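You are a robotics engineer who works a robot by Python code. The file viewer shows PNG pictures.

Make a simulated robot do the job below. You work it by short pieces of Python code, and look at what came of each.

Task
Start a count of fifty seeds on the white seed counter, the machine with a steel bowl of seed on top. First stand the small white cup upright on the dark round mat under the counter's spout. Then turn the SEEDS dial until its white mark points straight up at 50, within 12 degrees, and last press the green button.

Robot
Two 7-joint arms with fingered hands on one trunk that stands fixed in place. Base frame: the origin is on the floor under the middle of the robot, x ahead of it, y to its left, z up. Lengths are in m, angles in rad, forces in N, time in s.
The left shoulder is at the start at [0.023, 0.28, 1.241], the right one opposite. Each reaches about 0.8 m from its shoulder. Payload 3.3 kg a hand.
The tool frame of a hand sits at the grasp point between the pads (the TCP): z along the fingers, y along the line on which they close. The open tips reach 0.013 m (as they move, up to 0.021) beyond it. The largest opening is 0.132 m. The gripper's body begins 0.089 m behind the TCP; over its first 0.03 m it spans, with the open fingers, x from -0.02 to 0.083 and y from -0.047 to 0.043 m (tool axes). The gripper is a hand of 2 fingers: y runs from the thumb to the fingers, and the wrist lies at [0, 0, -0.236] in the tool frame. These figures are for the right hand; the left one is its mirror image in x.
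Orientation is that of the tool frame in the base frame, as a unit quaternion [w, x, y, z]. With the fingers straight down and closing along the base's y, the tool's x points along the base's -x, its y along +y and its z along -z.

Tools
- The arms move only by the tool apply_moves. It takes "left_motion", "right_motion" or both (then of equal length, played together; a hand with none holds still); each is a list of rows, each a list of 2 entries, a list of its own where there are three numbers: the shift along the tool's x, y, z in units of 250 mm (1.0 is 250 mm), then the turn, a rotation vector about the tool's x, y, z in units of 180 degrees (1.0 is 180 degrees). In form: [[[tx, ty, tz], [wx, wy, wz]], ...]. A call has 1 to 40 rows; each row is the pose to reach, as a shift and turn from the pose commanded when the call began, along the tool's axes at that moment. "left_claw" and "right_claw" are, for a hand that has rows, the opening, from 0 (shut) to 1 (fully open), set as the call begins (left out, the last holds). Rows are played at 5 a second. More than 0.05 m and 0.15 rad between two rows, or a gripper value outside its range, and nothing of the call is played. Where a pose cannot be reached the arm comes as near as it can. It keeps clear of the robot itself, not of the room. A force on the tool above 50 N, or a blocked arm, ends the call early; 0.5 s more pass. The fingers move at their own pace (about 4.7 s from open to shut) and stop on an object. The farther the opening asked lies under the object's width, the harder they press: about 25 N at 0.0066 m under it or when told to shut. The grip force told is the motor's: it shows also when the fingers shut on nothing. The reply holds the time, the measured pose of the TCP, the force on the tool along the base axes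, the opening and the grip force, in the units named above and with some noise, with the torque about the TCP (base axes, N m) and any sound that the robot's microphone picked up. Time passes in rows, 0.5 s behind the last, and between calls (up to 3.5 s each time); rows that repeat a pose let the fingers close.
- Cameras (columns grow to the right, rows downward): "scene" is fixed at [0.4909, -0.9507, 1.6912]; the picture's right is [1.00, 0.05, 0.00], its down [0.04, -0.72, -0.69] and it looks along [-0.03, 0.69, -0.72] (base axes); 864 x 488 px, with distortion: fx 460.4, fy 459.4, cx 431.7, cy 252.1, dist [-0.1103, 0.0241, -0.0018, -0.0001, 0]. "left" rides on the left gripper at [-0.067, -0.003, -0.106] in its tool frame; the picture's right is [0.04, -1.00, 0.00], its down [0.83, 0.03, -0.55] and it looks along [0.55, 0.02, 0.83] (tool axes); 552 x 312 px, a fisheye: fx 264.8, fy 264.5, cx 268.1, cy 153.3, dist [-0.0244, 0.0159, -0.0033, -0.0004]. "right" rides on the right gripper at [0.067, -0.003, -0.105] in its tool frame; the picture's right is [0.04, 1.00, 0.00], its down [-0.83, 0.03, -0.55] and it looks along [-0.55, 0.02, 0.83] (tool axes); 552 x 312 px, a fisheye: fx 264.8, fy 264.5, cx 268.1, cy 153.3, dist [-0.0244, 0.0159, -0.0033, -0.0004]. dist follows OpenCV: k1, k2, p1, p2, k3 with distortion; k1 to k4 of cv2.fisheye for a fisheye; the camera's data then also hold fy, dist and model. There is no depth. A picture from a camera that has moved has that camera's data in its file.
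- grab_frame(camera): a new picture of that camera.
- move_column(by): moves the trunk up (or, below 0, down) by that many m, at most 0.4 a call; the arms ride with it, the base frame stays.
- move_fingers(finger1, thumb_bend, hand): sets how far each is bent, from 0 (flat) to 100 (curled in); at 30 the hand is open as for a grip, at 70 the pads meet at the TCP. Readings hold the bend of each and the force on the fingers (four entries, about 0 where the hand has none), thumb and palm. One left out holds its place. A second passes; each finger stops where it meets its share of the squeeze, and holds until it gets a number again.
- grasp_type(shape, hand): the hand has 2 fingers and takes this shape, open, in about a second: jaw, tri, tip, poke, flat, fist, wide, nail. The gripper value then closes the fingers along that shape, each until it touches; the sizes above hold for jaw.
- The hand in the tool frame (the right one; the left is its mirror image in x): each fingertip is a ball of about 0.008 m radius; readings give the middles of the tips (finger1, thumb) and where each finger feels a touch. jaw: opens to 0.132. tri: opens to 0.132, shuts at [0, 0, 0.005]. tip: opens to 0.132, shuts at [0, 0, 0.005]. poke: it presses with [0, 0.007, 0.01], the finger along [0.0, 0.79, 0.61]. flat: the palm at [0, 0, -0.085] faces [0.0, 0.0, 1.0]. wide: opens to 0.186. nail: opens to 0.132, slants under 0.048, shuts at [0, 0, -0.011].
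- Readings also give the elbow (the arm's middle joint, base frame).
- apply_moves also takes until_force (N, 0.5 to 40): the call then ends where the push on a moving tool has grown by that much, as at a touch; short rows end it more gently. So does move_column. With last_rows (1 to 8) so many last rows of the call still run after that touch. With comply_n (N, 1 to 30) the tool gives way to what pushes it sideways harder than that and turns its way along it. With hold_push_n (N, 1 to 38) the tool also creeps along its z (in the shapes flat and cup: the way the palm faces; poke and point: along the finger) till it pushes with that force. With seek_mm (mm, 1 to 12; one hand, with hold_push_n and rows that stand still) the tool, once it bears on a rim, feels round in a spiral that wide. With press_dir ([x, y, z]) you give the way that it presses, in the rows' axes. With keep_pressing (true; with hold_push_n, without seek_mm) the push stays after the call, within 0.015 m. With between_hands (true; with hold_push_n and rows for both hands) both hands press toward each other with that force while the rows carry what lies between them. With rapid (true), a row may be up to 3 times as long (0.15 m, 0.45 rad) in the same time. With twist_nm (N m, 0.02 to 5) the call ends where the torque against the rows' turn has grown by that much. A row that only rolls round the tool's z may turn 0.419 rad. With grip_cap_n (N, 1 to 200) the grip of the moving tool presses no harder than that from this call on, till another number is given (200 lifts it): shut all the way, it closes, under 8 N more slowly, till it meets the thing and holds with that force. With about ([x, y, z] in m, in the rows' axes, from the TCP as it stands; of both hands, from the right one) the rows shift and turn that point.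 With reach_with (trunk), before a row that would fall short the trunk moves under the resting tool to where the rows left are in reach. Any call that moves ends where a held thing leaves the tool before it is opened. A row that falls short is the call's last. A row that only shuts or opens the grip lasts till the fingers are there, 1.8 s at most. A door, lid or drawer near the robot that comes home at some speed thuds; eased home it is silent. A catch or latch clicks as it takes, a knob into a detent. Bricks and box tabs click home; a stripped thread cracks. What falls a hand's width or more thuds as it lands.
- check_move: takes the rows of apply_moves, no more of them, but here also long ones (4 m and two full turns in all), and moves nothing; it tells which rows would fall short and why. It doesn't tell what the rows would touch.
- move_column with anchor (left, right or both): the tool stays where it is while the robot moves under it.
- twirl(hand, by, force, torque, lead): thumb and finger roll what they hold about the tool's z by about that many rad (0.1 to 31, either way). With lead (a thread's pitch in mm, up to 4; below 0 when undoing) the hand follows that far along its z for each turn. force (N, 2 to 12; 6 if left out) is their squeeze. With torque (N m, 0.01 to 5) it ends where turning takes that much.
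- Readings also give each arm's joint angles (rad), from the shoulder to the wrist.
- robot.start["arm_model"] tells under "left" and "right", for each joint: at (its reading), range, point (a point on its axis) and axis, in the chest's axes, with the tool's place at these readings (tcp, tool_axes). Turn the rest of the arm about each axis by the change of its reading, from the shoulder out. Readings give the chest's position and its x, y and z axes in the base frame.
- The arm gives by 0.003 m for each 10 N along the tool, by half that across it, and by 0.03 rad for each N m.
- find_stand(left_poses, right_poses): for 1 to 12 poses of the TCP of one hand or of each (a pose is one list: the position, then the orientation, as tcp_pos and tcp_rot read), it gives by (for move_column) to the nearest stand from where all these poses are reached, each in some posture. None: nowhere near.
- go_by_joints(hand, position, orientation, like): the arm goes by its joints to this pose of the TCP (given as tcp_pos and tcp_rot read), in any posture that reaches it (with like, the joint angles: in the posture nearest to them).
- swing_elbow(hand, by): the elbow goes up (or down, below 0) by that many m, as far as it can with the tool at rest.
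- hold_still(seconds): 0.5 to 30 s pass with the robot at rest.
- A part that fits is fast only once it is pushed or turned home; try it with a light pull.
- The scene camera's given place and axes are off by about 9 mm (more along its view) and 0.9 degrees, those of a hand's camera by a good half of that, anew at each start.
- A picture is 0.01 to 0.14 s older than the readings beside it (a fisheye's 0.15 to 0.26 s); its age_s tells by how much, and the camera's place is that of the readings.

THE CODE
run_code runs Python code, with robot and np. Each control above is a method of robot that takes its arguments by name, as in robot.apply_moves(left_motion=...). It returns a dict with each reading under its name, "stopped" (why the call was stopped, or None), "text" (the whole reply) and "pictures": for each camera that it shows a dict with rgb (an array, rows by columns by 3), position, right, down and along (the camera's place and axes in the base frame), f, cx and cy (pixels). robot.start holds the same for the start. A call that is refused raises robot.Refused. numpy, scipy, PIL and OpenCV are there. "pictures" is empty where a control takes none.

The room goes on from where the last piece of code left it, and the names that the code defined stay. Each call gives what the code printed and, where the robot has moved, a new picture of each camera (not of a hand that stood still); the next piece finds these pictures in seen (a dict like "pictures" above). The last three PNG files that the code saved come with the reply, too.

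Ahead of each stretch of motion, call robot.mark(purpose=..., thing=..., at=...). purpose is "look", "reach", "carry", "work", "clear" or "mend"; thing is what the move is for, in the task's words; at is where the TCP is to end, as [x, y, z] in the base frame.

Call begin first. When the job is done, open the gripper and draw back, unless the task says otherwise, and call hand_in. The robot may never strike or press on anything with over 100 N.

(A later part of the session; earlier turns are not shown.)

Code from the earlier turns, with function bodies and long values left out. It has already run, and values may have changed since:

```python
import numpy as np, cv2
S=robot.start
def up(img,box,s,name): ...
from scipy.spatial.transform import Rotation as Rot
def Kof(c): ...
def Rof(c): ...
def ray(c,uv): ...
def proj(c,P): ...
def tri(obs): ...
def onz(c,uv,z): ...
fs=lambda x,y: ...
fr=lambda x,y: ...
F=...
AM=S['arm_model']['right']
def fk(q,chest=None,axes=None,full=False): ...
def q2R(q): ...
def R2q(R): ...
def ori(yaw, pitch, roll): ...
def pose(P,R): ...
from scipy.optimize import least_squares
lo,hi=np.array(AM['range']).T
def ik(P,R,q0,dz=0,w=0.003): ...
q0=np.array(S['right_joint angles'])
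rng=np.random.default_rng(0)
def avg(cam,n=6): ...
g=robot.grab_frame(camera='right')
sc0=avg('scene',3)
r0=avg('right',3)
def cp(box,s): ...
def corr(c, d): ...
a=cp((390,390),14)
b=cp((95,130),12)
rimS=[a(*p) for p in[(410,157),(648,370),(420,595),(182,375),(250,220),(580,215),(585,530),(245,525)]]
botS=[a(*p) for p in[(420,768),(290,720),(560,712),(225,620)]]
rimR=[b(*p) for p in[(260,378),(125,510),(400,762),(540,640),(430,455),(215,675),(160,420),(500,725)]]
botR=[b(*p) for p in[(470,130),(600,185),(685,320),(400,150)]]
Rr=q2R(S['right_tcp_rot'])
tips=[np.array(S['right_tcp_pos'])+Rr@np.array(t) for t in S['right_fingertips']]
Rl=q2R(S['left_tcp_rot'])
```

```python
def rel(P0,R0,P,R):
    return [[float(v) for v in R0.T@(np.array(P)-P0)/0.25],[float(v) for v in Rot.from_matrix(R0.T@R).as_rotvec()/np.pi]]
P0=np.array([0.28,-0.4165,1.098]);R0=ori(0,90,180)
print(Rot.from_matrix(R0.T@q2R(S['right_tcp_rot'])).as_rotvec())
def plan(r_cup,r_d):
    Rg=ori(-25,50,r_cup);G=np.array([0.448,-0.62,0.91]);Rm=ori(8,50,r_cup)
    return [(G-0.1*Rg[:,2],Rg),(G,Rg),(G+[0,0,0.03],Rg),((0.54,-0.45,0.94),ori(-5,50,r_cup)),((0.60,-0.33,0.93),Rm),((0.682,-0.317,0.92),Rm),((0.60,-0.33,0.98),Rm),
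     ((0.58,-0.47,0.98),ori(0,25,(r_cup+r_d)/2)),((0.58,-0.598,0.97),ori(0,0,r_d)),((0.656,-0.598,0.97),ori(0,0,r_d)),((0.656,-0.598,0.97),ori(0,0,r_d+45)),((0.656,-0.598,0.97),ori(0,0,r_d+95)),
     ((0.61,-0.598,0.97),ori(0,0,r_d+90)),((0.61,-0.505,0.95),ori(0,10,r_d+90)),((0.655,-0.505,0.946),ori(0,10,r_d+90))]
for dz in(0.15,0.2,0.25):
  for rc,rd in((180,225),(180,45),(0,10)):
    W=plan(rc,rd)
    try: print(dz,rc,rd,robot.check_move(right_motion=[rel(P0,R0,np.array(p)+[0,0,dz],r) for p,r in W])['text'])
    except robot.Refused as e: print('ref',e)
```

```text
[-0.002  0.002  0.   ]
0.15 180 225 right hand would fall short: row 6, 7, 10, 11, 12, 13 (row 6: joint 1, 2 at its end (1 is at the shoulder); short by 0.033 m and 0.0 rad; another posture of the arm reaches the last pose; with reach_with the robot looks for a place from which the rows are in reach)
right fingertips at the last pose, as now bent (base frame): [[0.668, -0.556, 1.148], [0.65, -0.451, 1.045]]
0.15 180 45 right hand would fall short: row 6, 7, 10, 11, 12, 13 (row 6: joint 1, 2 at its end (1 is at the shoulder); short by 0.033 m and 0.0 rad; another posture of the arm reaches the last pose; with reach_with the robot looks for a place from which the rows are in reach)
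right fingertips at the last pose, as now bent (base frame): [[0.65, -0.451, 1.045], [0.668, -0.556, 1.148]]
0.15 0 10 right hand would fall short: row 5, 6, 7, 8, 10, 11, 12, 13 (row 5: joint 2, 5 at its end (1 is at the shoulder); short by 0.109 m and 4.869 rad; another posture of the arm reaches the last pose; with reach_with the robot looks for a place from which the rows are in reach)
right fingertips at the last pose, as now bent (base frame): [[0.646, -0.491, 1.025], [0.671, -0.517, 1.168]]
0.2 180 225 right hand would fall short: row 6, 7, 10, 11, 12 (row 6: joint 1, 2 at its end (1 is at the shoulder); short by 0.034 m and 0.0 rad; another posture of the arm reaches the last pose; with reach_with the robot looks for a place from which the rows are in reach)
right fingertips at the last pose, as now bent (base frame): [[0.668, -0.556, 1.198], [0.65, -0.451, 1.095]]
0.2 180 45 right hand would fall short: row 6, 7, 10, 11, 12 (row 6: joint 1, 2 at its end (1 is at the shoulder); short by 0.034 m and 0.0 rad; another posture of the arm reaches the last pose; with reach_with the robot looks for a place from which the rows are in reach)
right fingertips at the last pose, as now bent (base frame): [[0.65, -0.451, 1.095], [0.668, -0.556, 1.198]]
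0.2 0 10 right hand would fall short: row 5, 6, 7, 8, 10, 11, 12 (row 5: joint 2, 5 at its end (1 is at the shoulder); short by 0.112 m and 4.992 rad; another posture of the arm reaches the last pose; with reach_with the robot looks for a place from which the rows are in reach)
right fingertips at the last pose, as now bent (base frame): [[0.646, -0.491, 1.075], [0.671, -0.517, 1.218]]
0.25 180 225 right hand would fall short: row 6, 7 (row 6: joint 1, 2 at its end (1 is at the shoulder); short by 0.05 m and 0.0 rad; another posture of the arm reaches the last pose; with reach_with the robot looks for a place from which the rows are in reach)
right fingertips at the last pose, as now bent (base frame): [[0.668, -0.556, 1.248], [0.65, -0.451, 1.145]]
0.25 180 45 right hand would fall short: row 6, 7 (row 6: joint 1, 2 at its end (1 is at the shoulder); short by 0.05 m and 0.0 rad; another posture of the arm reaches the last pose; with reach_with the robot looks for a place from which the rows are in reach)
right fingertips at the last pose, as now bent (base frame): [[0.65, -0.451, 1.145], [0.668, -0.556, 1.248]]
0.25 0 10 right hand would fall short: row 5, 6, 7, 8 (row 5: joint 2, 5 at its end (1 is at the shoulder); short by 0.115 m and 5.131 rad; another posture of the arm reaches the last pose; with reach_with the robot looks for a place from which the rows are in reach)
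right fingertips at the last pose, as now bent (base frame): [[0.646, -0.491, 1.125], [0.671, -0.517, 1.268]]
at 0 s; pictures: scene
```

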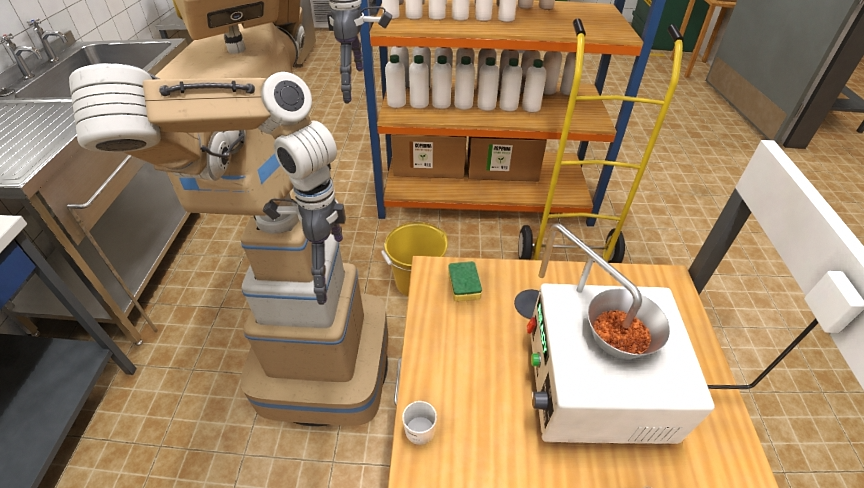

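```python
def plan2(yaw,pit,r_d,pd=0,ym=8):
    Rg=ori(yaw,pit,180);G=np.array([0.448,-0.62,0.91]);Rm=ori(ym,pit,180)
    return [(G-0.09*Rg[:,2],Rg),(G,Rg),((0.54,-0.45,0.94),ori(-5,pit,180)),((0.682,-0.317,0.91),Rm),
     ((0.58,-0.47,0.98),ori(0,25,(180+r_d)/2)),((0.58,-0.598,0.97),ori(0,pd,r_d)),((0.656,-0.598,0.97),ori(0,pd,r_d)),((0.656,-0.598,0.97),ori(0,pd,r_d+90)),
     ((0.61,-0.505,0.95),ori(0,10,r_d+90)),((0.655,-0.505,0.946),ori(0,10,r_d+90))]
def track(W,q,dz):
    out=[]
    Pp,Rp=W[0];q,e,el=ik(np.array(Pp),Rp,q,dz,0.001);out.append((q,e,el))
    for P,R in W[1:]:
        rv=Rot.from_matrix(Rp.T@R).as_rotvec()
        for t in(1/3,2/3,1):
            q,e,el=ik(np.array(Pp)*(1-t)+np.array(P)*t,Rp@Rot.from_rotvec(rv*t).as_matrix(),q,dz,0.002)
        out.append((q,e,el));Pp,Rp=P,R
    return out
for dz in(-0.17,-0.22):
  for seed in([1.2,1.2,-0.5,1.7,-1.2,-0.5,0.4],[0.7,0.6,0.5,1.7,-0.7,-1.5,-0.8],[2.3,1.0,-2.0,1.7,-0.9,-0.1,0.7]):
    print(dz,seed)
    for q,e,el in track(plan2(-25,45,225),np.array(seed),dz): print('   ',np.round(q,2),round(e,4),np.round(el,2))
```

```text
-0.17 [1.2, 1.2, -0.5, 1.7, -1.2, -0.5, 0.4]
    [ 0.77  1.67 -0.22  2.   -1.47 -0.27  0.75] 0.0 [ 0.03 -0.57  1.11]
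    [ 0.7   1.47 -0.31  1.73 -1.28 -0.45  0.48] 0.0 [ 0.07 -0.57  1.06]
    [ 1.37  1.07 -0.82  1.68 -1.47 -0.49  0.48] 0.0 [ 0.18 -0.53  1.06]
    [ 1.51  0.54 -1.03  0.93 -1.09 -0.45 -0.05] 0.0 [ 0.29 -0.41  1.06]
    [ 1.12  1.26 -0.76  1.75 -0.83 -0.44  0.52] 0.0 [ 0.13 -0.55  1.04]
    [ 0.64  1.38 -0.86  1.41  0.24  0.05  0.67] 0.0 [ 0.08 -0.56  1.02]
    [ 0.96  1.08 -0.9   1.01  0.01  0.18  0.49] 0.0 [ 0.16 -0.53  0.99]
    [ 0.79  0.95 -0.35  0.98 -0.3   0.14  1.71] 0.0 [ 0.17 -0.51  0.96]
    [ 0.5   1.08 -0.27  1.61 -0.33 -0.33  1.97] 0.0 [ 0.11 -0.53  0.96]
    [ 0.71  0.94 -0.37  1.38 -0.36 -0.29  1.84] 0.0 [ 0.16 -0.51  0.95]
-0.17 [0.7, 0.6, 0.5, 1.7, -0.7, -1.5, -0.8]
    [ 0.75  0.3   0.78  2.08 -0.   -2.01 -2.03] 0.032 [ 0.22 -0.39  0.88]
    [ 0.74  0.29  0.78  1.84  0.   -1.83 -2.03] 0.0 [ 0.22 -0.38  0.88]
    [ 0.85  0.08  0.49  1.84 -0.03 -1.89 -1.97] 0.0 [ 0.25 -0.32  0.9 ]
    [ 1.05 -0.02  0.27  1.18 -0.03 -1.45 -1.9 ] 0.0 [ 0.29 -0.28  0.95]
    [ 1.03 -0.14  0.88  1.8   0.01 -1.62 -2.08] 0.0 [ 0.28 -0.26  0.93]
    [ 1.54  0.12  1.9   1.41 -0.1  -1.54 -2.58] 0.0 [ 0.31 -0.34  1.05]
    [ 1.5   0.2   1.87  1.   -0.08 -1.22 -2.58] 0.0 [ 0.3  -0.36  1.04]
    [ 1.69  0.35  2.09  0.91  0.6  -1.1  -1.83] 0.0 [ 0.29 -0.4   1.08]
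    [ 1.69 -0.05  1.78  1.52  1.01 -1.27 -1.99] 0.0 [ 0.31 -0.29  1.09]
    [ 1.76  0.01  1.99  1.32  0.72 -1.07 -1.89] 0.0 [ 0.31 -0.31  1.11]
-0.17 [2.3, 1.0, -2.0, 1.7, -0.9, -0.1, 0.7]
    [ 0.77  1.67 -0.23  2.   -1.47 -0.27  0.75] 0.0002 [ 0.03 -0.57  1.11]
    [ 0.71  1.47 -0.32  1.73 -1.27 -0.45  0.48] 0.0 [ 0.07 -0.57  1.06]
    [ 1.37  1.07 -0.82  1.68 -1.47 -0.49  0.48] 0.0 [ 0.18 -0.53  1.06]
    [ 1.51  0.54 -1.03  0.93 -1.09 -0.45 -0.05] 0.0 [ 0.29 -0.41  1.06]
    [ 1.12  1.26 -0.76  1.75 -0.83 -0.44  0.52] 0.0 [ 0.13 -0.55  1.04]
    [ 0.64  1.38 -0.86  1.41  0.24  0.05  0.67] 0.0 [ 0.08 -0.56  1.02]
    [ 0.96  1.08 -0.9   1.01  0.01  0.18  0.49] 0.0 [ 0.16 -0.53  0.99]
    [ 0.79  0.95 -0.35  0.98 -0.3   0.14  1.71] 0.0 [ 0.17 -0.51  0.96]
    [ 0.5   1.08 -0.27  1.61 -0.33 -0.33  1.97] 0.0 [ 0.11 -0.53  0.96]
    [ 0.71  0.94 -0.37  1.38 -0.36 -0.29  1.84] 0.0 [ 0.16 -0.51  0.95]
-0.22 [1.2, 1.2, -0.5, 1.7, -1.2, -0.5, 0.4]
    [ 0.39  1.92  0.07  1.94 -1.3  -0.08  0.8 ] 0.0 [ 0.01 -0.55  1.13]
    [-0.02  1.89  0.14  1.75 -1.   -0.17  0.69] 0.0 [ 0.05 -0.56  1.12]
    [-0.46  2.27  0.46  1.76 -0.73  0.01  0.86] 0.0 [ 0.14 -0.5   1.18]
    [-1.15  2.57  1.16  1.12 -0.81  0.04  0.5 ] 0.0108 [ 0.27 -0.42  1.11]
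    [-1.01  1.87  1.27  1.74 -0.73 -0.29  0.76] 0.0 [ 0.12 -0.55  1.07]
    [-1.15  1.7   0.86  1.46  0.3  -0.01  0.87] 0.0 [ 0.08 -0.57  1.03]
    [-1.15  2.19  0.25  0.96  0.69 -0.12  1.5 ] 0.0002 [ 0.19 -0.51  1.06]
    [-1.15  2.15  0.33  0.99  0.64 -0.09  3.  ] 0.0019 [ 0.19 -0.52  1.06]
    [-0.69  2.12  0.12  1.65  0.35 -0.34  2.82] 0.0 [ 0.14 -0.53  1.12]
    [-0.89  2.24  0.23  1.42  0.36 -0.29  2.95] 0.0 [ 0.19 -0.5   1.11]
-0.22 [0.7, 0.6, 0.5, 1.7, -0.7, -1.5, -0.8]
    [ 0.84  0.38  0.7   2.01 -0.   -2.01 -1.98] 0.0553 [ 0.23 -0.4   0.86]
    [ 0.84  0.38  0.7   1.82  0.   -1.94 -1.98] 0.0 [ 0.23 -0.4   0.86]
    [ 0.98  0.14  0.42  1.8  -0.02 -2.   -1.93] 0.0 [ 0.27 -0.33  0.88]
    [ 1.16 -0.01  0.25  1.15 -0.02 -1.53 -1.88] 0.0 [ 0.3  -0.28  0.93]
    [ 1.08 -0.05  0.73  1.78  0.07 -1.7  -1.98] 0.0 [ 0.29 -0.29  0.9 ]
    [ 1.57  0.09  1.73  1.47 -0.02 -1.55 -2.5 ] 0.0 [ 0.31 -0.33  1.01]
    [ 1.56  0.17  1.73  1.07 -0.01 -1.24 -2.5 ] 0.0 [ 0.31 -0.36  1.01]
    [ 1.77  0.3   1.95  0.97  0.66 -1.1  -1.76] 0.0 [ 0.29 -0.39  1.06]
    [ 1.71 -0.07  1.6   1.52  1.17 -1.25 -1.97] 0.0 [ 0.31 -0.29  1.06]
    [ 1.8  -0.04  1.83  1.35  0.81 -1.06 -1.8 ] 0.0 [ 0.31 -0.3   1.07]
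-0.22 [2.3, 1.0, -2.0, 1.7, -0.9, -0.1, 0.7]
    [ 2.97  1.33 -2.42  1.79 -1.47 -0.18  0.74] 0.0314 [ 0.06 -0.56  1.1 ]
    [ 2.82  1.42 -2.48  1.71 -1.23 -0.28  0.59] 0.0 [ 0.06 -0.57  1.07]
    [ 2.52  1.   -2.35  1.73 -0.95 -0.06  0.76] 0.0 [ 0.14 -0.51  1.15]
    [ 2.09  0.47 -2.28  1.07 -0.65  0.2   0.67] 0.0 [ 0.27 -0.39  1.13]
    [ 2.4   1.23 -2.23  1.75 -0.62 -0.26  0.83] 0.0 [ 0.12 -0.55  1.09]
    [ 2.04  1.44 -2.35  1.45  0.31 -0.01  0.88] 0.0 [ 0.08 -0.57  1.03]
    [ 1.8   1.12 -2.27  1.03  0.42  0.05  1.12] 0.0 [ 0.17 -0.53  1.03]
    [ 1.58  1.17 -1.84  1.06  0.25  0.1   2.49] 0.0 [ 0.16 -0.54  1.01]
    [ 1.73  1.35 -1.83  1.66 -0.07 -0.3   2.43] 0.0 [ 0.11 -0.56  1.03]
    [ 1.7   1.19 -1.83  1.43 -0.05 -0.23  2.46] 0.0 [ 0.16 -0.54  1.03]
at 0 s; pictures: none, as the robot has not moved
```

```python
def plan3(yaw,pit,r_d,pd=0,ym=5):
    Rg=ori(yaw,pit,0);G=np.array([0.448,-0.62,0.905]);Rm=ori(ym,pit,0)
    return [(G-0.09*Rg[:,2],Rg),(G,Rg),((0.54,-0.45,0.93),ori(-8,pit,0)),((0.682,-0.317,0.91),Rm),((0.60,-0.325,0.96),ori(ym,pit-8,0)),
     ((0.58,-0.47,0.98),ori(0,15,(r_d)/2)),((0.59,-0.598,0.97),ori(0,pd,r_d)),((0.656,-0.598,0.97),ori(0,pd,r_d)),((0.656,-0.598,0.97),ori(0,pd,r_d+90)),
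     ((0.61,-0.505,0.95),ori(0,10,r_d+90)),((0.655,-0.505,0.946),ori(0,10,r_d+90))]
for dz in(-0.1,-0.14):
    print(dz)
    T=track(plan3(-35,35,-45),np.array([0.7,0.3,0.7,1.8,0,-1.6,1.1]),dz)
    for q,e,el in T: print('   ',np.round(q,2),round(e,4),np.round(el,2))
    for t in np.linspace(0,1,9):
        P,R,pts=fk(q0*(1-t)+T[0][0]*t,full=True);print(np.round(P,2),np.round(R[:,2],2),np.round(pts[3],2),np.round(pts[5],2))
```

```text
-0.1
    [ 0.38  0.08  0.78  2.3   0.05 -1.67  1.28] 0.0 [ 0.15 -0.32  0.88]
    [ 0.44  0.1   0.79  1.93  0.03 -1.36  1.25] 0.0 [ 0.16 -0.33  0.89]
    [ 0.63 -0.18  0.73  1.94 -0.14 -1.5   1.05] 0.0 [ 0.21 -0.25  0.92]
    [ 0.81 -0.13  0.39  1.31 -0.02 -1.13  1.14] 0.0 [ 0.25 -0.25  0.96]
    [ 0.67 -0.36  0.63  1.86 -0.23 -1.34  1.04] 0.0 [ 0.21 -0.19  0.93]
    [ 1.16 -0.22  1.64  1.7  -1.16 -1.37  0.69] 0.0 [ 0.29 -0.24  1.02]
    [ 1.    0.28  1.69  0.96 -1.18 -0.97  0.18] 0.0 [ 0.25 -0.39  0.99]
    [ 1.05  0.38  1.54  0.56 -0.79 -0.75 -0.14] 0.0 [ 0.25 -0.42  1.01]
    [ 1.3   0.28  1.97  0.78 -0.37 -1.11  0.73] 0.0 [ 0.28 -0.39  1.05]
    [ 1.38 -0.16  1.92  1.5  -0.4  -1.35  0.83] 0.0 [ 0.31 -0.26  1.07]
    [ 1.32 -0.11  1.8   1.27 -0.3  -1.16  0.83] 0.0 [ 0.3  -0.28  1.06]
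[ 0.28 -0.41  1.1 ] [ 0. -0. -1.] [ 0.08 -0.49  1.44] [ 0.28 -0.41  1.34]
[ 0.37 -0.38  1.11] [ 0.4   0.2  -0.89] [ 0.06 -0.54  1.38] [ 0.27 -0.43  1.33]
[ 0.44 -0.36  1.18] [ 0.74  0.34 -0.58] [ 0.05 -0.56  1.31] [ 0.27 -0.44  1.32]
[ 0.48 -0.38  1.27] [ 0.94  0.29 -0.16] [ 0.05 -0.57  1.23] [ 0.26 -0.45  1.31]
[ 0.48 -0.45  1.35] [0.98 0.04 0.19] [ 0.06 -0.56  1.15] [ 0.25 -0.46  1.3 ]
[ 0.45 -0.54  1.36] [ 0.9  -0.31  0.31] [ 0.08 -0.52  1.08] [ 0.24 -0.47  1.28]
[ 0.42 -0.62  1.3 ] [ 0.78 -0.61  0.15] [ 0.1  -0.47  1.03] [ 0.23 -0.48  1.26]
[ 0.39 -0.64  1.18] [ 0.7  -0.69 -0.21] [ 0.12 -0.4   0.99] [ 0.23 -0.48  1.23]
[ 0.39 -0.58  1.06] [ 0.67 -0.47 -0.57] [ 0.15 -0.32  0.98] [ 0.23 -0.47  1.19]
-0.14
    [ 0.47  0.18  0.74  2.31  0.01 -1.82  1.34] 0.0 [ 0.17 -0.35  0.86]
    [ 0.48  0.18  0.74  1.97  0.01 -1.49  1.34] 0.0 [ 0.17 -0.35  0.86]
    [ 0.69 -0.11  0.64  1.97 -0.1  -1.61  1.11] 0.0 [ 0.22 -0.27  0.89]
    [ 0.86 -0.1   0.34  1.35 -0.04 -1.23  1.21] 0.0 [ 0.26 -0.26  0.93]
    [ 0.73 -0.3   0.54  1.89 -0.16 -1.45  1.09] 0.0 [ 0.23 -0.21  0.9 ]
    [ 1.27 -0.31  1.56  1.81 -0.66 -1.49  0.28] 0.0 [ 0.3  -0.22  1.01]
    [ 1.33  0.2   1.98  1.17 -0.97 -1.38 -0.23] 0.0 [ 0.29 -0.36  1.02]
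    [ 1.24  0.26  1.73  0.83 -0.63 -1.05 -0.38] 0.0 [ 0.28 -0.38  1.  ]
    [ 1.49  0.25  1.98  0.94  0.03 -1.2   0.36] 0.0 [ 0.3  -0.38  1.06]
    [ 1.48 -0.19  1.78  1.58  0.16 -1.39  0.42] 0.0 [ 0.31 -0.25  1.06]
    [ 1.49 -0.13  1.8   1.35  0.14 -1.21  0.43] 0.0 [ 0.31 -0.27  1.07]
[ 0.28 -0.41  1.1 ] [ 0. -0. -1.] [ 0.08 -0.49  1.44] [ 0.28 -0.41  1.34]
[ 0.37 -0.38  1.12] [ 0.42  0.18 -0.89] [ 0.06 -0.53  1.38] [ 0.27 -0.43  1.33]
[ 0.45 -0.37  1.19] [ 0.77  0.29 -0.57] [ 0.05 -0.56  1.31] [ 0.26 -0.43  1.32]
[ 0.48 -0.39  1.28] [ 0.96  0.23 -0.15] [ 0.05 -0.57  1.24] [ 0.26 -0.44  1.32]
[ 0.48 -0.46  1.36] [ 0.98 -0.01  0.2 ] [ 0.06 -0.56  1.17] [ 0.25 -0.45  1.31]
[ 0.45 -0.55  1.38] [ 0.88 -0.36  0.32] [ 0.08 -0.53  1.1 ] [ 0.24 -0.46  1.3 ]
[ 0.41 -0.62  1.32] [ 0.75 -0.64  0.15] [ 0.11 -0.48  1.05] [ 0.23 -0.47  1.29]
[ 0.39 -0.64  1.21] [ 0.68 -0.7  -0.21] [ 0.14 -0.42  1.01] [ 0.23 -0.47  1.26]
[ 0.39 -0.58  1.1 ] [ 0.67 -0.47 -0.57] [ 0.17 -0.35  1.  ] [ 0.23 -0.47  1.23]
at 0 s; pictures: none, as the robot has not moved
```

```python
def ik5(P,R,q0_,dz,q5):
    ch=np.array(S['chest position'])+[0,0,dz]
    def f(q):
        p,r=fk(q,ch)
        return np.r_[(p-P),0.3*Rot.from_matrix(r@R.T).as_rotvec(),0.05*(q[4]-q5)]
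    s=least_squares(f,np.clip(q0_,lo+1e-3,hi-1e-3),bounds=(lo,hi));return s.x,np.linalg.norm(s.fun[:6])
def dev(qa,qb):
    Ps=np.array([fk(qa*(1-t)+qb*t)[0] for t in np.linspace(0,1,21)]);a,b=Ps[0],Ps[-1];u=b-a
    t=np.clip((Ps-a)@u/(u@u),0,1);return round(np.linalg.norm(Ps-a-np.outer(t,u),axis=1).max(),3),round(np.linalg.norm(np.diff(Ps,axis=0),axis=1).sum(),3),round(Ps[:,2].min(),3),round(Ps[:,0].max(),3)
for yaw in(-35,-15):
  for z in(0.97,1.09):
    Rg=ori(yaw,35,0);P=np.array([0.448,-0.62,0.905])-0.09*Rg[:,2];P[2]=z
    for q5 in(0,-0.6,-1.0,-1.2):
        q,e=ik5(P,Rg,np.array([0.3,0.5,0.7,2.2,q5,-1.4,1.3-q5]),0,q5)
        print(yaw,z,np.round(q,2),round(e,4),dev(q0,q),np.round(fk(q,full=True)[2][3],2))
```

```text
-35 0.97 [ 0.46 -0.24  1.07  2.18 -0.   -1.35  0.94] 0.0 (np.float64(0.356), np.float64(1.055), np.float64(0.97), np.float64(0.472)) [ 0.16 -0.23  0.99]
-35 0.97 [ 0.41 -0.17  1.16  2.17 -0.6  -1.34  1.51] 0.0 (np.float64(0.304), np.float64(0.86), np.float64(0.97), np.float64(0.473)) [ 0.15 -0.26  0.98]
-35 0.97 [-0.17  0.6   0.66  2.16 -1.   -1.13  3.  ] 0.0003 (np.float64(0.131), np.float64(0.385), np.float64(0.97), np.float64(0.456)) [ 0.   -0.46  1.01]
-35 0.97 [ 0.16  0.18  0.98  2.14 -1.2  -1.26  2.51] 0.0003 (np.float64(0.185), np.float64(0.51), np.float64(0.97), np.float64(0.466)) [ 0.08 -0.35  0.96]
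-35 1.09 [ 0.46  0.16  0.75  2.31  0.   -1.8   1.34] 0.0 (np.float64(0.305), np.float64(0.868), np.float64(1.09), np.float64(0.486)) [ 0.16 -0.35  0.99]
-35 1.09 [ 0.75 -0.05  1.11  2.31 -0.6  -1.81  1.43] 0.0 (np.float64(0.321), np.float64(0.911), np.float64(1.09), np.float64(0.465)) [ 0.23 -0.29  1.03]
-35 1.09 [ 0.99 -0.12  1.37  2.3  -1.   -1.83  1.48] 0.0 (np.float64(0.344), np.float64(0.973), np.float64(1.09), np.float64(0.448)) [ 0.27 -0.27  1.08]
-35 1.09 [ 1.12 -0.13  1.51  2.29 -1.2  -1.84  1.5 ] 0.0 (np.float64(0.36), np.float64(1.014), np.float64(1.09), np.float64(0.438)) [ 0.29 -0.27  1.11]
-15 0.97 [ 0.97 -0.05  1.62  2.02  0.   -1.76  0.1 ] 0.0 (np.float64(0.515), np.float64(1.575), np.float64(0.97), np.float64(0.452)) [ 0.26 -0.29  1.07]
-15 0.97 [-0.84  1.    0.84  2.01 -0.6  -0.43  2.98] 0.0 (np.float64(0.144), np.float64(0.417), np.float64(0.97), np.float64(0.438)) [-0.07 -0.54  1.13]
-15 0.97 [-0.42  0.76  0.89  1.98 -1.   -0.53  2.81] 0.0 (np.float64(0.13), np.float64(0.395), np.float64(0.97), np.float64(0.44)) [-0.04 -0.5   1.06]
-15 0.97 [-0.24  0.64  0.96  1.96 -1.2  -0.6   2.73] 0.0 (np.float64(0.131), np.float64(0.4), np.float64(0.97), np.float64(0.44)) [-0.02 -0.47  1.02]
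-15 1.09 [ 0.92  0.1   1.23  2.14  0.   -2.01  0.5 ] 0.005 (np.float64(0.438), np.float64(1.288), np.float64(1.088), np.float64(0.466)) [ 0.25 -0.33  1.07]
-15 1.09 [ 1.19  0.04  1.53  2.13 -0.56 -2.01  0.65] 0.0084 (np.float64(0.464), np.float64(1.349), np.float64(1.086), np.float64(0.447)) [ 0.29 -0.32  1.13]
-15 1.09 [-0.28  0.93  1.11  1.98 -1.36 -0.42  3.  ] 0.0353 (np.float64(0.118), np.float64(0.361), np.float64(1.073), np.float64(0.428)) [-0.01 -0.53  1.09]
-15 1.09 [-0.17  0.9   1.1   1.97 -1.47 -0.46  3.  ] 0.0327 (np.float64(0.114), np.float64(0.353), np.float64(1.075), np.float64(0.424)) [ 0.01 -0.52  1.08]
at 0 s; pictures: none, as the robot has not moved
```

```python
CUP=np.array([0.448,-0.62,0.905])
for yaw,q5 in((-45,-0.9),(-45,-0.7),(-40,-1.05),(-40,-0.9)):
    Rg=ori(yaw,35,0);P=CUP-0.11*Rg[:,2]
    q,e=ik5(P,Rg,np.array([0.1,0.1,0.9,2.2,q5,-1.3,2.3]),0,q5)
    print(yaw,P,np.round(q,2),round(e,4),dev(q0,q),np.round(fk(q,full=True)[2][3],2))
    m=9
    for t in np.linspace(0,1,41):
        p,r=fk(q0*(1-t)+q*t)
        for s in(-1,1): m=min(m,np.linalg.norm(p+r[:,1]*0.075*s-[0.448,-0.62,0.92]))
    print(' min tip-cup',m)
    W=plan3(yaw,35,-45)
    T=track(W[:5],q,0)
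    for qq,e,el in T: print('   ',np.round(qq,2),round(e,4),np.round(el,2))
```

```text
-45 [ 0.3843 -0.5563  0.9681] [-0.08  0.53  0.5   2.22 -0.87 -1.44  3.  ] 0.004 (np.float64(0.14), np.float64(0.394), np.float64(0.97), np.float64(0.466)) [ 0.02 -0.44  0.99]
 min tip-cup 0.11939488787799717
    [-0.21  0.81  0.25  2.14 -0.43 -1.36  3.  ] 0.0 [ 0.01 -0.5   1.04]
    [-0.02  0.96 -0.1   1.74 -0.12 -1.08  2.93] 0.0 [ 0.04 -0.52  1.07]
    [ 0.26  0.87 -0.22  1.77 -0.51 -0.78  2.8 ] 0.0 [ 0.1  -0.5   1.06]
    [ 0.79  0.44 -0.54  1.06 -0.39 -0.58  2.4 ] 0.0 [ 0.23 -0.39  1.07]
    [ 0.46  0.67 -0.44  1.7  -0.33 -0.73  2.53] 0.0 [ 0.15 -0.45  1.04]
-45 [ 0.3843 -0.5563  0.9681] [-0.15  0.63  0.41  2.22 -0.69 -1.43  3.  ] 0.0008 (np.float64(0.142), np.float64(0.398), np.float64(0.969), np.float64(0.469)) [ 0.01 -0.46  1.01]
 min tip-cup 0.11648789613090949
    [-0.21  0.81  0.25  2.14 -0.43 -1.36  3.  ] 0.0 [ 0.01 -0.5   1.04]
    [-0.02  0.96 -0.1   1.74 -0.12 -1.08  2.93] 0.0 [ 0.04 -0.52  1.07]
    [ 0.26  0.87 -0.22  1.77 -0.51 -0.78  2.8 ] 0.0 [ 0.1  -0.5   1.06]
    [ 0.79  0.44 -0.54  1.06 -0.39 -0.58  2.4 ] 0.0 [ 0.23 -0.39  1.07]
    [ 0.46  0.67 -0.44  1.7  -0.33 -0.73  2.53] 0.0 [ 0.15 -0.45  1.04]
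-40 [ 0.379  -0.5621  0.9681] [-0.1   0.49  0.64  2.23 -1.04 -1.31  3.  ] 0.0013 (np.float64(0.135), np.float64(0.384), np.float64(0.969), np.float64(0.456)) [ 0.02 -0.43  0.99]
 min tip-cup 0.11888986278055061
    [-0.26  0.73  0.42  2.15 -0.58 -1.23  2.94] 0.0 [-0.01 -0.48  1.03]
    [-0.1   0.87  0.07  1.74 -0.17 -0.98  2.78] 0.0 [ 0.03 -0.5   1.05]
    [ 0.22  0.78 -0.1   1.76 -0.55 -0.81  2.7 ] 0.0 [ 0.09 -0.48  1.04]
    [ 0.77  0.4  -0.45  1.06 -0.39 -0.61  2.31] 0.0 [ 0.23 -0.38  1.06]
    [ 0.42  0.6  -0.33  1.7  -0.37 -0.75  2.45] 0.0 [ 0.14 -0.44  1.03]
-40 [ 0.379  -0.5621  0.9681] [-0.14  0.49  0.61  2.23 -0.9  -1.3   2.91] 0.0 (np.float64(0.144), np.float64(0.403), np.float64(0.968), np.float64(0.462)) [ 0.01 -0.43  0.99]
 min tip-cup 0.11798703661445932
    [-0.25  0.69  0.43  2.15 -0.55 -1.24  2.88] 0.0 [-0.01 -0.47  1.02]
    [-0.09  0.84  0.1   1.74 -0.16 -0.98  2.73] 0.0 [ 0.03 -0.5   1.05]
    [ 0.22  0.75 -0.07  1.76 -0.56 -0.82  2.67] 0.0 [ 0.09 -0.48  1.04]
    [ 0.76  0.39 -0.43  1.06 -0.39 -0.62  2.28] 0.0 [ 0.23 -0.38  1.06]
    [ 0.41  0.58 -0.3   1.7  -0.37 -0.75  2.42] 0.0 [ 0.14 -0.43  1.02]
at 0 s; pictures: none, as the robot has not moved
```

```python
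Rg=ori(-40,35,0);Ppre=CUP-0.11*Rg[:,2]
def show(r):
    for k in('stopped','clock','right_tcp_pos','right_tcp_rot','right_contact_force','right_torque','right_width','right_grasp_force','right_finger forces','right_fingertips','right_joint angles','right_elbow','chest position'):
        print(k,r.get(k))
    for l in r['text'].split('\n'):
        if not l.startswith(('left_','right_','clock','chest','trunk')): print('>',l)
robot.mark(purpose='reach',thing='small white cup',at=[float(v) for v in CUP])
try:
    r=robot.go_by_joints(hand='right',position=[float(v) for v in Ppre],orientation=R2q(Rg),like=[-0.05,0.3,0.7,2.25,-0.8,-1.3,2.6])
    print(r['text']);Pc,Rc=Ppre.copy(),Rg.copy()
except robot.Refused as e: print('refused',e)
```

```text
clock: 3.5
left_tcp_pos: [0.2792, -0.0542, 1.2728]
left_tcp_rot: [-0.001, 0.0, 1.0, 0.002]
left_contact_force: [-0.6, 0.1, -1.0]
left_torque: [0.0, 0.05, 0.01]
left_width: 0.1316
left_grasp_force: 0.1
left_shape: jaw
left_bend: [30.0, 30.0]
left_finger forces: [0.0, 0.0, 0.0, 0.1, 0.1, 0.1]
left_fingertips: [[0.0001, 0.074, 0.005], [0.0002, -0.0751, 0.0052]]
left_joint angles: [2.887, -0.375, -2.183, 1.141, -0.478, 1.541, -1.044]
left_elbow: [0.1068, 0.1519, 1.4878]
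right_tcp_pos: [0.3805, -0.563, 0.9672]
right_tcp_rot: [0.158, 0.833, -0.302, 0.435]
right_contact_force: [-0.2, 0.3, -0.3]
right_torque: [0.05, 0.0, -0.03]
right_width: 0.1319
right_grasp_force: 0.0
right_shape: jaw
right_bend: [30.0, 30.0]
right_finger forces: [0.0, 0.1, 0.1, 0.1, 0.0, 0.1]
right_fingertips: [[0.0001, 0.0741, 0.005], [-0.0002, -0.0744, 0.0056]]
right_joint angles: [-0.147, 0.372, 0.595, 2.246, -0.552, -1.316, 2.501]
right_elbow: [0.0019, -0.4004, 0.9764]
trunk travel left (down, up): [-0.522, 0.239]
chest position: [0.0054, -0.0029, 1.2404]
chest axes: [[0.9999, 0.0, -0.017], [0.0, 1.0, 0.0024], [0.017, -0.0024, 0.9999]]
at 3 s; pictures: scene, right
```

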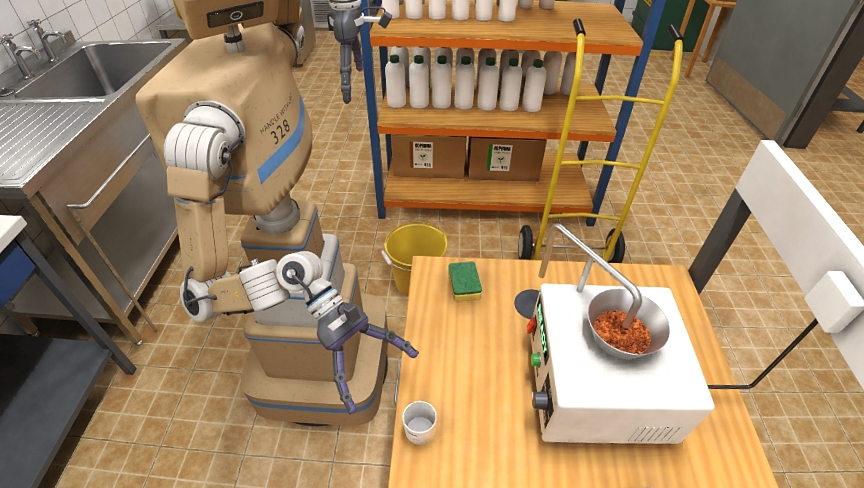

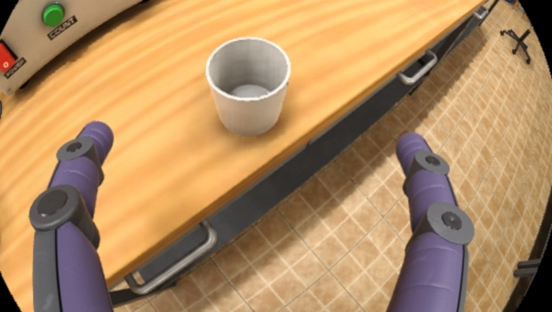

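```python
r1=avg('right',2);sc1=avg('scene',2);st1=r
print(r1['position'],r1['along'])
up(r1['rgb'],(195,25,305,145),8,'a.png')
up(r1['rgb'],(0,0,160,170),6,'b.png')
up(sc1['rgb'],(330,330,440,430),9,'c.png')
def tipsof(r): 
    R=q2R(r['right_tcp_rot']);return [np.array(r['right_tcp_pos'])+R@np.array(t) for t in r['right_fingertips']]
print(proj(sc1,tipsof(r)),proj(r1,tipsof(r)))
```

```text
[ 0.3473 -0.5296  1.0804] [ 0.2671 -0.2534 -0.9298]
[[349.2091 406.2876]
 [411.3471 351.0337]] [[408.23   149.0173]
 [129.9941 139.3137]]
at 3 s; pictures: a.png, b.png, c.png
```

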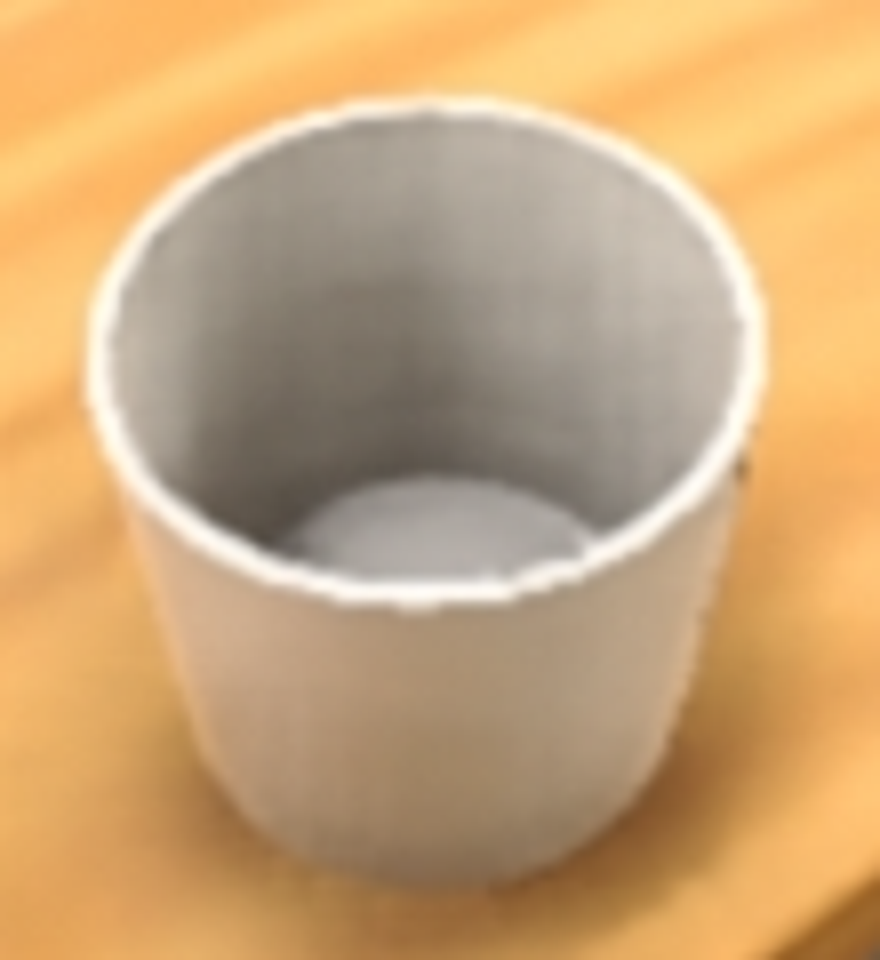

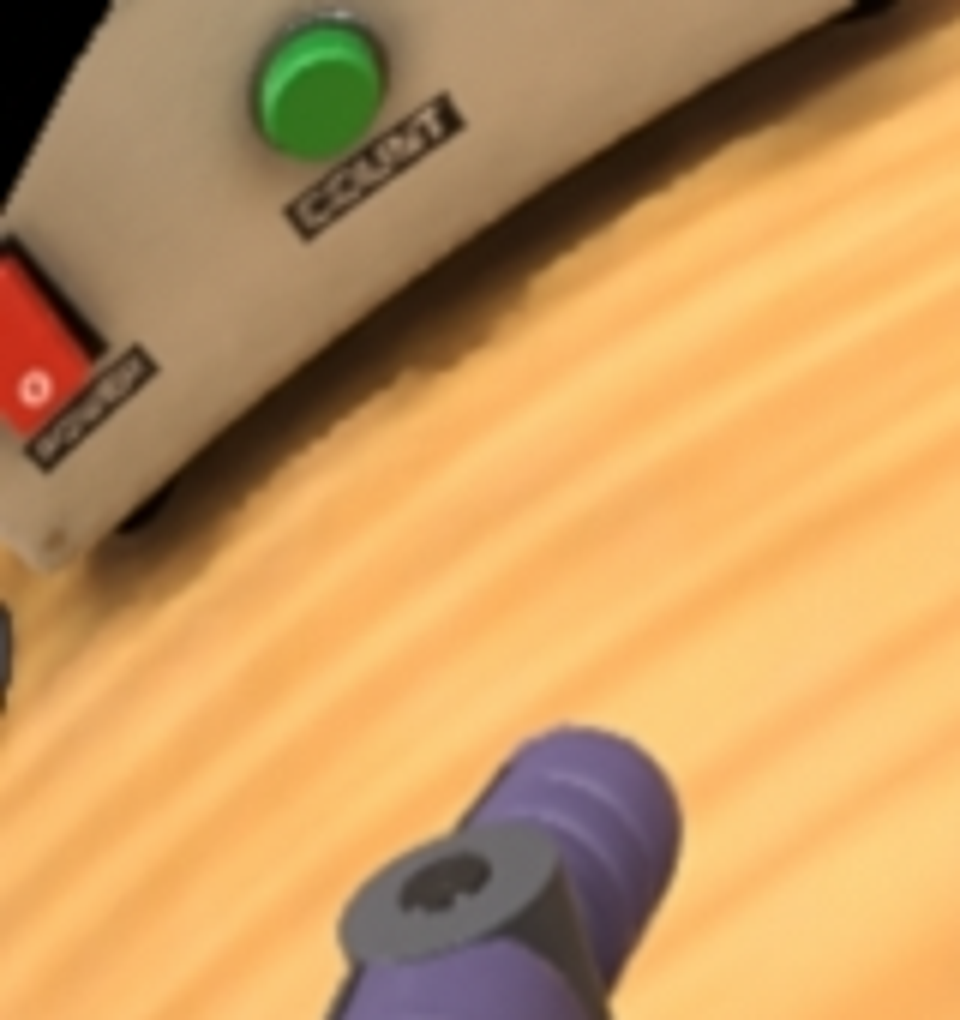

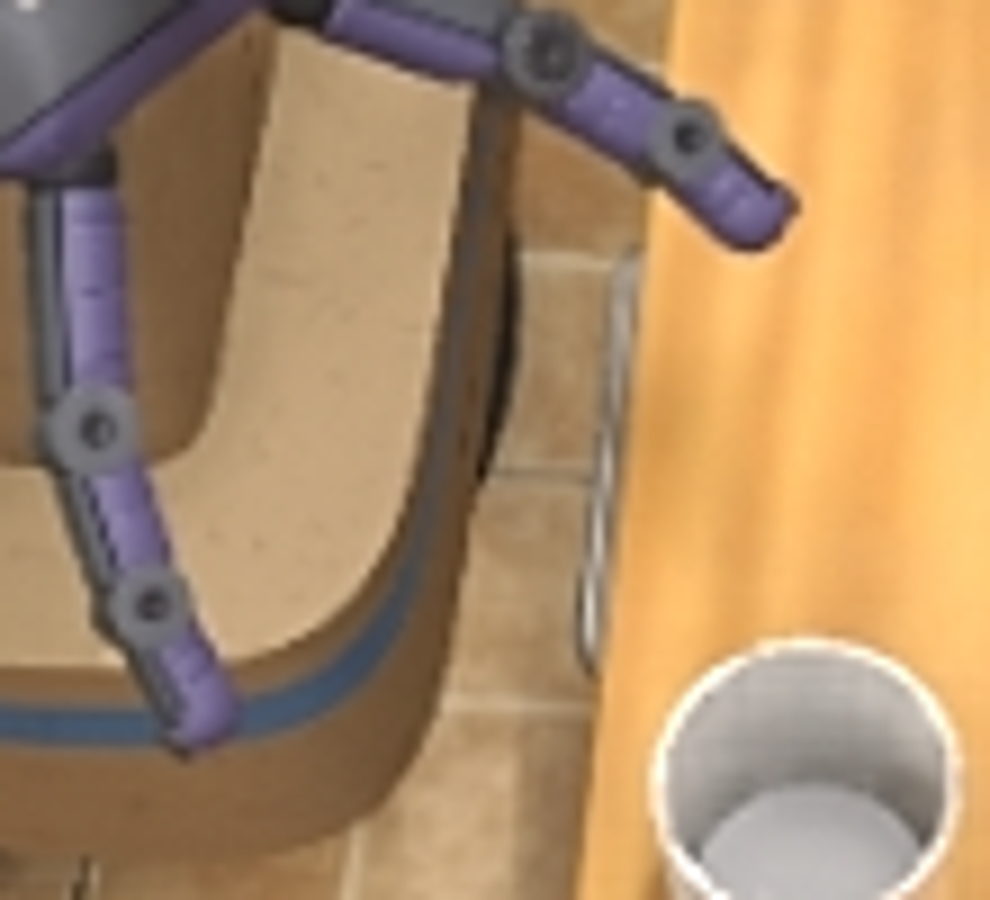

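```python
a=cp((195,25),8);b=cp((0,0),6);c=cp((330,330),9)
rimR1=[a(*p) for p in[(430,103),(755,350),(430,595),(98,360),(190,190),(670,185),(660,520),(190,525)]]
botR1=[a(*p) for p in[(440,892),(300,855),(580,850),(225,785),(655,775)]]
fl=lambda x,y:(551-(262+(x+.5)/8-.5),311-((y+.5)/8-.5))   # flipped crop of r0
s7=cp((500,280),7)
CAM={'s':sc0,'r0':r0,'r1':r1}
PT={k:[('s',fs(*F[k][0]),1.0),('r0',fr(*F[k][1]),1.0)] for k in('spout','sp1','sp2','sp3','sp4')}
PT['mat']=[('s',s7(215,167),1.0),('r0',fr(914,574),0.5)]
PT['green']=[('s',s7(228,560),0.5),('r0',fl(607,320),0.5),('r1',b(314,103),0.5)]
PT['dial']=[('s',s7(238,843),0.7),('r0',fl(1022,315),0.7)]
PT['screwBL']=[('r0',fl(146,431),0.5),('r1',b(55,540),0.5)]
PT['O']=[('r0',fl(260,331),0.5),('r1',b(35,387),0.5)]
PT['count']=[('r0',fl(592,381),0.7),('r1',b(374,166),0.5)]
PT['screwTR']=[('r0',fl(1182,84),0.5),('s',s7(394,868),0.7)]
KN=[('s',(321.7,298.2),tips[1],1.5),('s',(347,97),np.array(S['left_tcp_pos'])+Rl@np.array(S['left_fingertips'][1]),2.0),
    ('s',c(203,708),tipsof(st1)[0],1.0),('s',c(752,210),tipsof(st1)[1],1.0)]
for nm,st in(('r0',S),('r1',st1)):
    KN+=[(nm,(411.3,148.5),tipsof(st)[0],2.0),(nm,b(582,823),tipsof(st)[1],2.0)]
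CIR={'rim':[('s',rimS),('r0',rimR),('r1',rimR1)],'bot':[('s',botS),('r0',botR),('r1',botR1)]}
def BA(verbose=True):
    names=list(PT);X0=[tri([(CAM[c],uv) for c,uv,_ in PT[k]])[0] for k in names]
    hs=[k for k in CAM if k!='s']
    def cams(x):
        o={'s':corr(CAM['s'],x[:6])}
        for i,k in enumerate(hs): o[k]=corr(CAM[k],x[6:12]+x[18+6*i:24+6*i])
        return o
    n0=18+6*len(hs)
    def f(x):
        C=cams(x);res=[x[:6]/[.009,.009,.02,.016,.016,.016],x[6:12]/[.006,.006,.012,.009,.009,.009]]
        res.append(x[18:n0]/np.tile([.0007]*3+[.003]*3,len(hs)))
        cx,cy,zr,rr,zb,rb=x[12:18]
        for k,z,rad in(('rim',zr,rr),('bot',zb,rb)):
            for cn,pts in CIR[k]:
                P=np.array([onz(C[cn],p,z)[:2] for p in pts]);res.append((np.linalg.norm(P-[cx,cy],axis=1)-rad)/0.001)
        for i,k in enumerate(names):
            for cn,uv,s in PT[k]: res.append((proj(C[cn],x[n0+3*i:n0+3*i+3])[0]-uv)/s)
        for cn,uv,P,s in KN: res.append((proj(C[cn],P)[0]-uv)/s)
        res.append([(x[n0+3*names.index('mat')+2]-zb-0.001)/0.002])
        return np.concatenate(res)
    x0=np.r_[np.zeros(12),0.448,-0.62,0.93,0.029,0.87,0.028,np.zeros(6*len(hs)),np.ravel(X0)]
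    s=least_squares(f,x0,x_scale=0.01,loss='soft_l1');x=s.x
    X={k:x[n0+3*i:n0+3*i+3] for i,k in enumerate(names)};C=cams(x)
    if verbose:
        print('cost',s.cost,'scene',x[:6],'hand',x[6:12],'cup',x[12:18])
        for k in names: print(k,X[k],[np.round(proj(C[cn],X[k])[0]-uv,1).tolist() for cn,uv,_ in PT[k]])
        print([(cn,np.round(proj(C[cn],P)[0]-uv,1).tolist()) for cn,uv,P,s_ in KN])
    return x,X,C
xb,X,C=BA()
```

```text
cost 8.74133748996595 scene [-0.0067  0.0037 -0.0047  0.0105  0.0027 -0.0039] hand [ 0.0061  0.0004  0.0187  0.0053  0.0126 -0.0018] cup [ 0.4485 -0.6104  0.9211  0.029   0.862   0.0272]
spout [ 0.688  -0.302   0.9599] [[0.0, -0.1], [-0.1, -0.1]]
sp1 [ 0.5052 -0.3038  0.8897] [[0.0, -0.1], [-0.0, -0.0]]
sp2 [ 0.5674 -0.2919  0.8899] [[0.2, -0.6], [-0.4, -0.3]]
sp3 [ 0.5507 -0.2005  0.8901] [[0.1, -0.4], [-0.3, -0.2]]
sp4 [ 0.4896 -0.2127  0.8906] [[-0.1, 0.4], [0.2, 0.2]]
mat [ 0.6807 -0.3042  0.8643] [[0.4, 0.6], [0.1, -0.1]]
green [ 0.6553 -0.4906  0.9317] [[0.0, -0.5], [0.1, 0.1], [0.4, 0.0]]
dial [ 0.6458 -0.5855  0.9515] [[-0.1, 0.1], [0.1, 0.1]]
screwBL [ 0.6709 -0.3828  0.8828] [[-0.0, 0.1], [0.0, 0.0]]
O [ 0.6572 -0.4107  0.922 ] [[-0.0, 0.0], [0.0, 0.0]]
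count [ 0.6683 -0.4916  0.9055] [[0.0, -0.1], [-0.0, -0.0]]
screwTR [ 0.6689 -0.6189  1.0087] [[-0.0, -0.0], [0.0, -0.0]]
[('s', [0.4, 0.1]), ('s', [0.6, 0.0]), ('s', [-0.5, -0.0]), ('s', [0.4, 0.5]), ('r0', [-0.3, 0.0]), ('r0', [0.0, 0.5]), ('r1', [1.2, 0.2]), ('r1', [0.5, 0.8])]
at 3 s; pictures: none, as the robot has not moved
```

```python
from scipy.interpolate import PchipInterpolator
from scipy.spatial.transform import RotationSpline
def path(W,n,ease=True):
    Ps=np.array([Pc]+[np.array(w[0],float) for w in W]);Rs=[Rc]+[w[1] for w in W]
    d=[max(np.linalg.norm(Ps[i+1]-Ps[i]),0.25*Rot.from_matrix(Rs[i].T@Rs[i+1]).magnitude(),1e-6) for i in range(len(W))]
    s=np.r_[0,np.cumsum(d)];s/=s[-1]
    t=np.arange(1,n+1)/n
    if ease: t=0.35*t+0.65*(1-np.cos(np.pi*t))/2
    rv=np.array([Rot.from_matrix(Rc.T@R).as_rotvec() for R in Rs])
    fp=PchipInterpolator(s,Ps);fr_=PchipInterpolator(s,rv)
    return [(fp(u),Rc@Rot.from_rotvec(fr_(u)).as_matrix()) for u in t]
def rows(L): return [rel(Pc,Rc,p,R) for p,R in L]
def go(L,claw=None,check=True,**kw):
    global Pc,Rc
    rw=rows(L)
    if check:
        t=robot.check_move(right_motion=rw)['text']
        if 'short' in t: raise RuntimeError(t)
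    if claw is not None: kw['right_claw']=claw
    r=robot.apply_moves(right_motion=rw,**kw)
    if r['stopped']: Pc,Rc=np.array(r['right_tcp_pos']),q2R(r['right_tcp_rot'])
    else: Pc,Rc=np.array(L[-1][0],float),L[-1][1]
    show(r);return r
hd=np.array([np.cos(np.radians(-40)),np.sin(np.radians(-40)),0])
G=np.array([0.4485,-0.6104,0.899])+0.002*hd
Rm=ori(5,35,0)
print(robot.check_move(right_motion=rows([(G,Rg),(G+[0,0,0.03],Rg),((0.53,-0.42,0.95),ori(-10,35,0)),((0.61,-0.315,0.93),Rm),((0.683,-0.304,0.915),Rm),((0.683,-0.304,0.9),Rm)]))['text'])
robot.mark(purpose='reach',thing='small white cup',at=[float(v) for v in G])
r=go(path([(G,Rg)],7),claw=0.66)
```

```text
every row is in reach
right fingertips at the last pose, as now bent (base frame): [[0.693, -0.377, 0.897], [0.681, -0.23, 0.897]]
stopped None
clock 6.1
right_tcp_pos [0.4482, -0.611, 0.8989]
right_tcp_rot [0.157, 0.834, -0.302, 0.433]
right_contact_force [0.3, 0.1, 0.2]
right_torque [0.0, 0.02, 0.01]
right_width 0.0857
right_grasp_force 0.1
right_finger forces [0.0, 0.1, 0.0, 0.0, 0.0, 0.1]
right_fingertips [[-0.0002, 0.0505, 0.0046], [-0.0001, -0.0521, 0.0043]]
right_joint angles [-0.08, 0.686, 0.173, 1.77, -0.059, -1.012, 2.475]
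right_elbow [0.0302, -0.4671, 1.018]
chest position [0.0057, -0.0031, 1.2404]
> right joints allow a turn about the tool's z of: [3.84, -6.283]
at 6 s; pictures: scene, right
```

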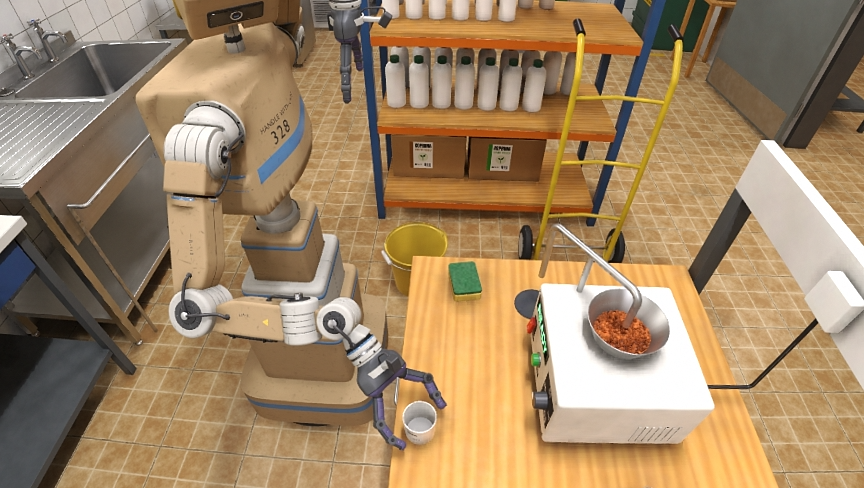

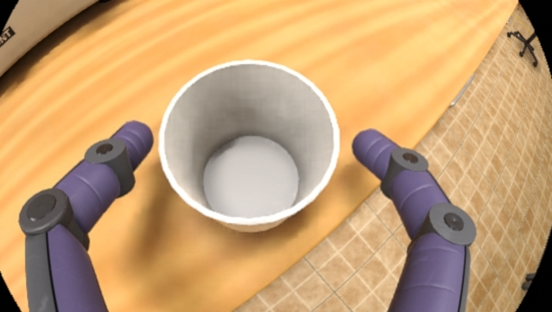

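```python
r2=seen['right'];st2=r
def rimfit(c,cen,ax):
    g=c['rgb'].astype(float).min(2);from scipy.ndimage import map_coordinates
    pts=[]
    for th in np.linspace(0,2*np.pi,24,endpoint=False):
        k=np.linspace(0.88,1.12,80);x=cen[0]+k*ax[0]*np.cos(th);y=cen[1]+k*ax[1]*np.sin(th)
        v=map_coordinates(g,[y,x],order=1);w=np.clip(v-(v.max()-15),0,None);pts.append(((x*w).sum()/w.sum(),(y*w).sum()/w.sum()))
    return pts
rimR2=rimfit(r2,(249.5,142),(88,79))
CAM['r2']=r2;CIR['rim'].append(('r2',rimR2[::2]))
KN+=[('r2',(370,146),tipsof(r)[0],2.0),('r2',(135,139),tipsof(r)[1],2.0)]
xb,X,C=BA()
print(tipsof(r),np.mean(tipsof(r),0))
```

```text
cost 13.459851389632218 scene [-0.0074  0.0048 -0.0045  0.0117  0.0036 -0.0034] hand [ 0.0056  0.0008  0.0188  0.0039  0.0148 -0.0011] cup [ 0.4484 -0.6098  0.92    0.0289  0.8608  0.0272]
spout [ 0.6884 -0.3013  0.9591] [[0.0, -0.2], [-0.1, -0.1]]
sp1 [ 0.5054 -0.3029  0.8888] [[0.0, -0.1], [-0.0, -0.0]]
sp2 [ 0.5677 -0.2909  0.889 ] [[0.2, -0.6], [-0.4, -0.3]]
sp3 [ 0.5511 -0.1993  0.8893] [[0.1, -0.5], [-0.3, -0.2]]
sp4 [ 0.49   -0.2115  0.8898] [[-0.1, 0.4], [0.2, 0.1]]
mat [ 0.6812 -0.3031  0.8631] [[0.4, 0.5], [0.1, -0.1]]
green [ 0.6556 -0.4902  0.9305] [[0.0, -0.4], [0.0, 0.1], [0.3, 0.1]]
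dial [ 0.6459 -0.585   0.95  ] [[-0.1, 0.1], [0.1, 0.1]]
screwBL [ 0.6718 -0.3819  0.8811] [[-0.0, 0.0], [0.0, 0.0]]
O [ 0.6579 -0.41    0.9206] [[-0.0, 0.0], [0.0, 0.0]]
count [ 0.6691 -0.491   0.9038] [[0.0, -0.0], [-0.0, -0.0]]
screwTR [ 0.669  -0.6185  1.0072] [[-0.0, -0.0], [0.0, -0.0]]
[('s', [0.3, 0.1]), ('s', [0.5, 0.1]), ('s', [-0.5, 0.0]), ('s', [0.3, 0.5]), ('r0', [-0.2, -0.2]), ('r0', [-0.2, 0.6]), ('r1', [2.1, -1.1]), ('r1', [0.8, -0.5]), ('r2', [-1.2, 4.7]), ('r2', [0.0, 3.9])]
[array([ 0.4187, -0.6521,  0.8961]), array([ 0.4842, -0.5732,  0.8963])] [ 0.4514 -0.6127  0.8962]
at 6 s; pictures: none, as the robot has not moved
```

```python
r=go([(Pc,Rc)]*2,claw=0.0,grip_cap_n=9,check=False)
```

```text
stopped None
clock 9.1
right_tcp_pos [0.4483, -0.611, 0.8987]
right_tcp_rot [0.158, 0.834, -0.302, 0.433]
right_contact_force [-0.4, 0.1, -0.3]
right_torque [0.01, -0.01, 0.01]
right_width 0.0486
right_grasp_force 9.2
right_finger forces [8.8, 0.0, 0.0, 0.0, 8.8, 0.0]
right_fingertips [[0.0003, 0.0195, 0.005], [0.0001, -0.0464, 0.0052]]
right_joint angles [-0.08, 0.686, 0.173, 1.77, -0.059, -1.012, 2.473]
right_elbow [0.0302, -0.4671, 1.018]
chest position [0.0058, -0.0031, 1.2404]
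> right joints allow a turn about the tool's z of: [3.84, -6.283]
at 9 s; pictures: scene, right
```

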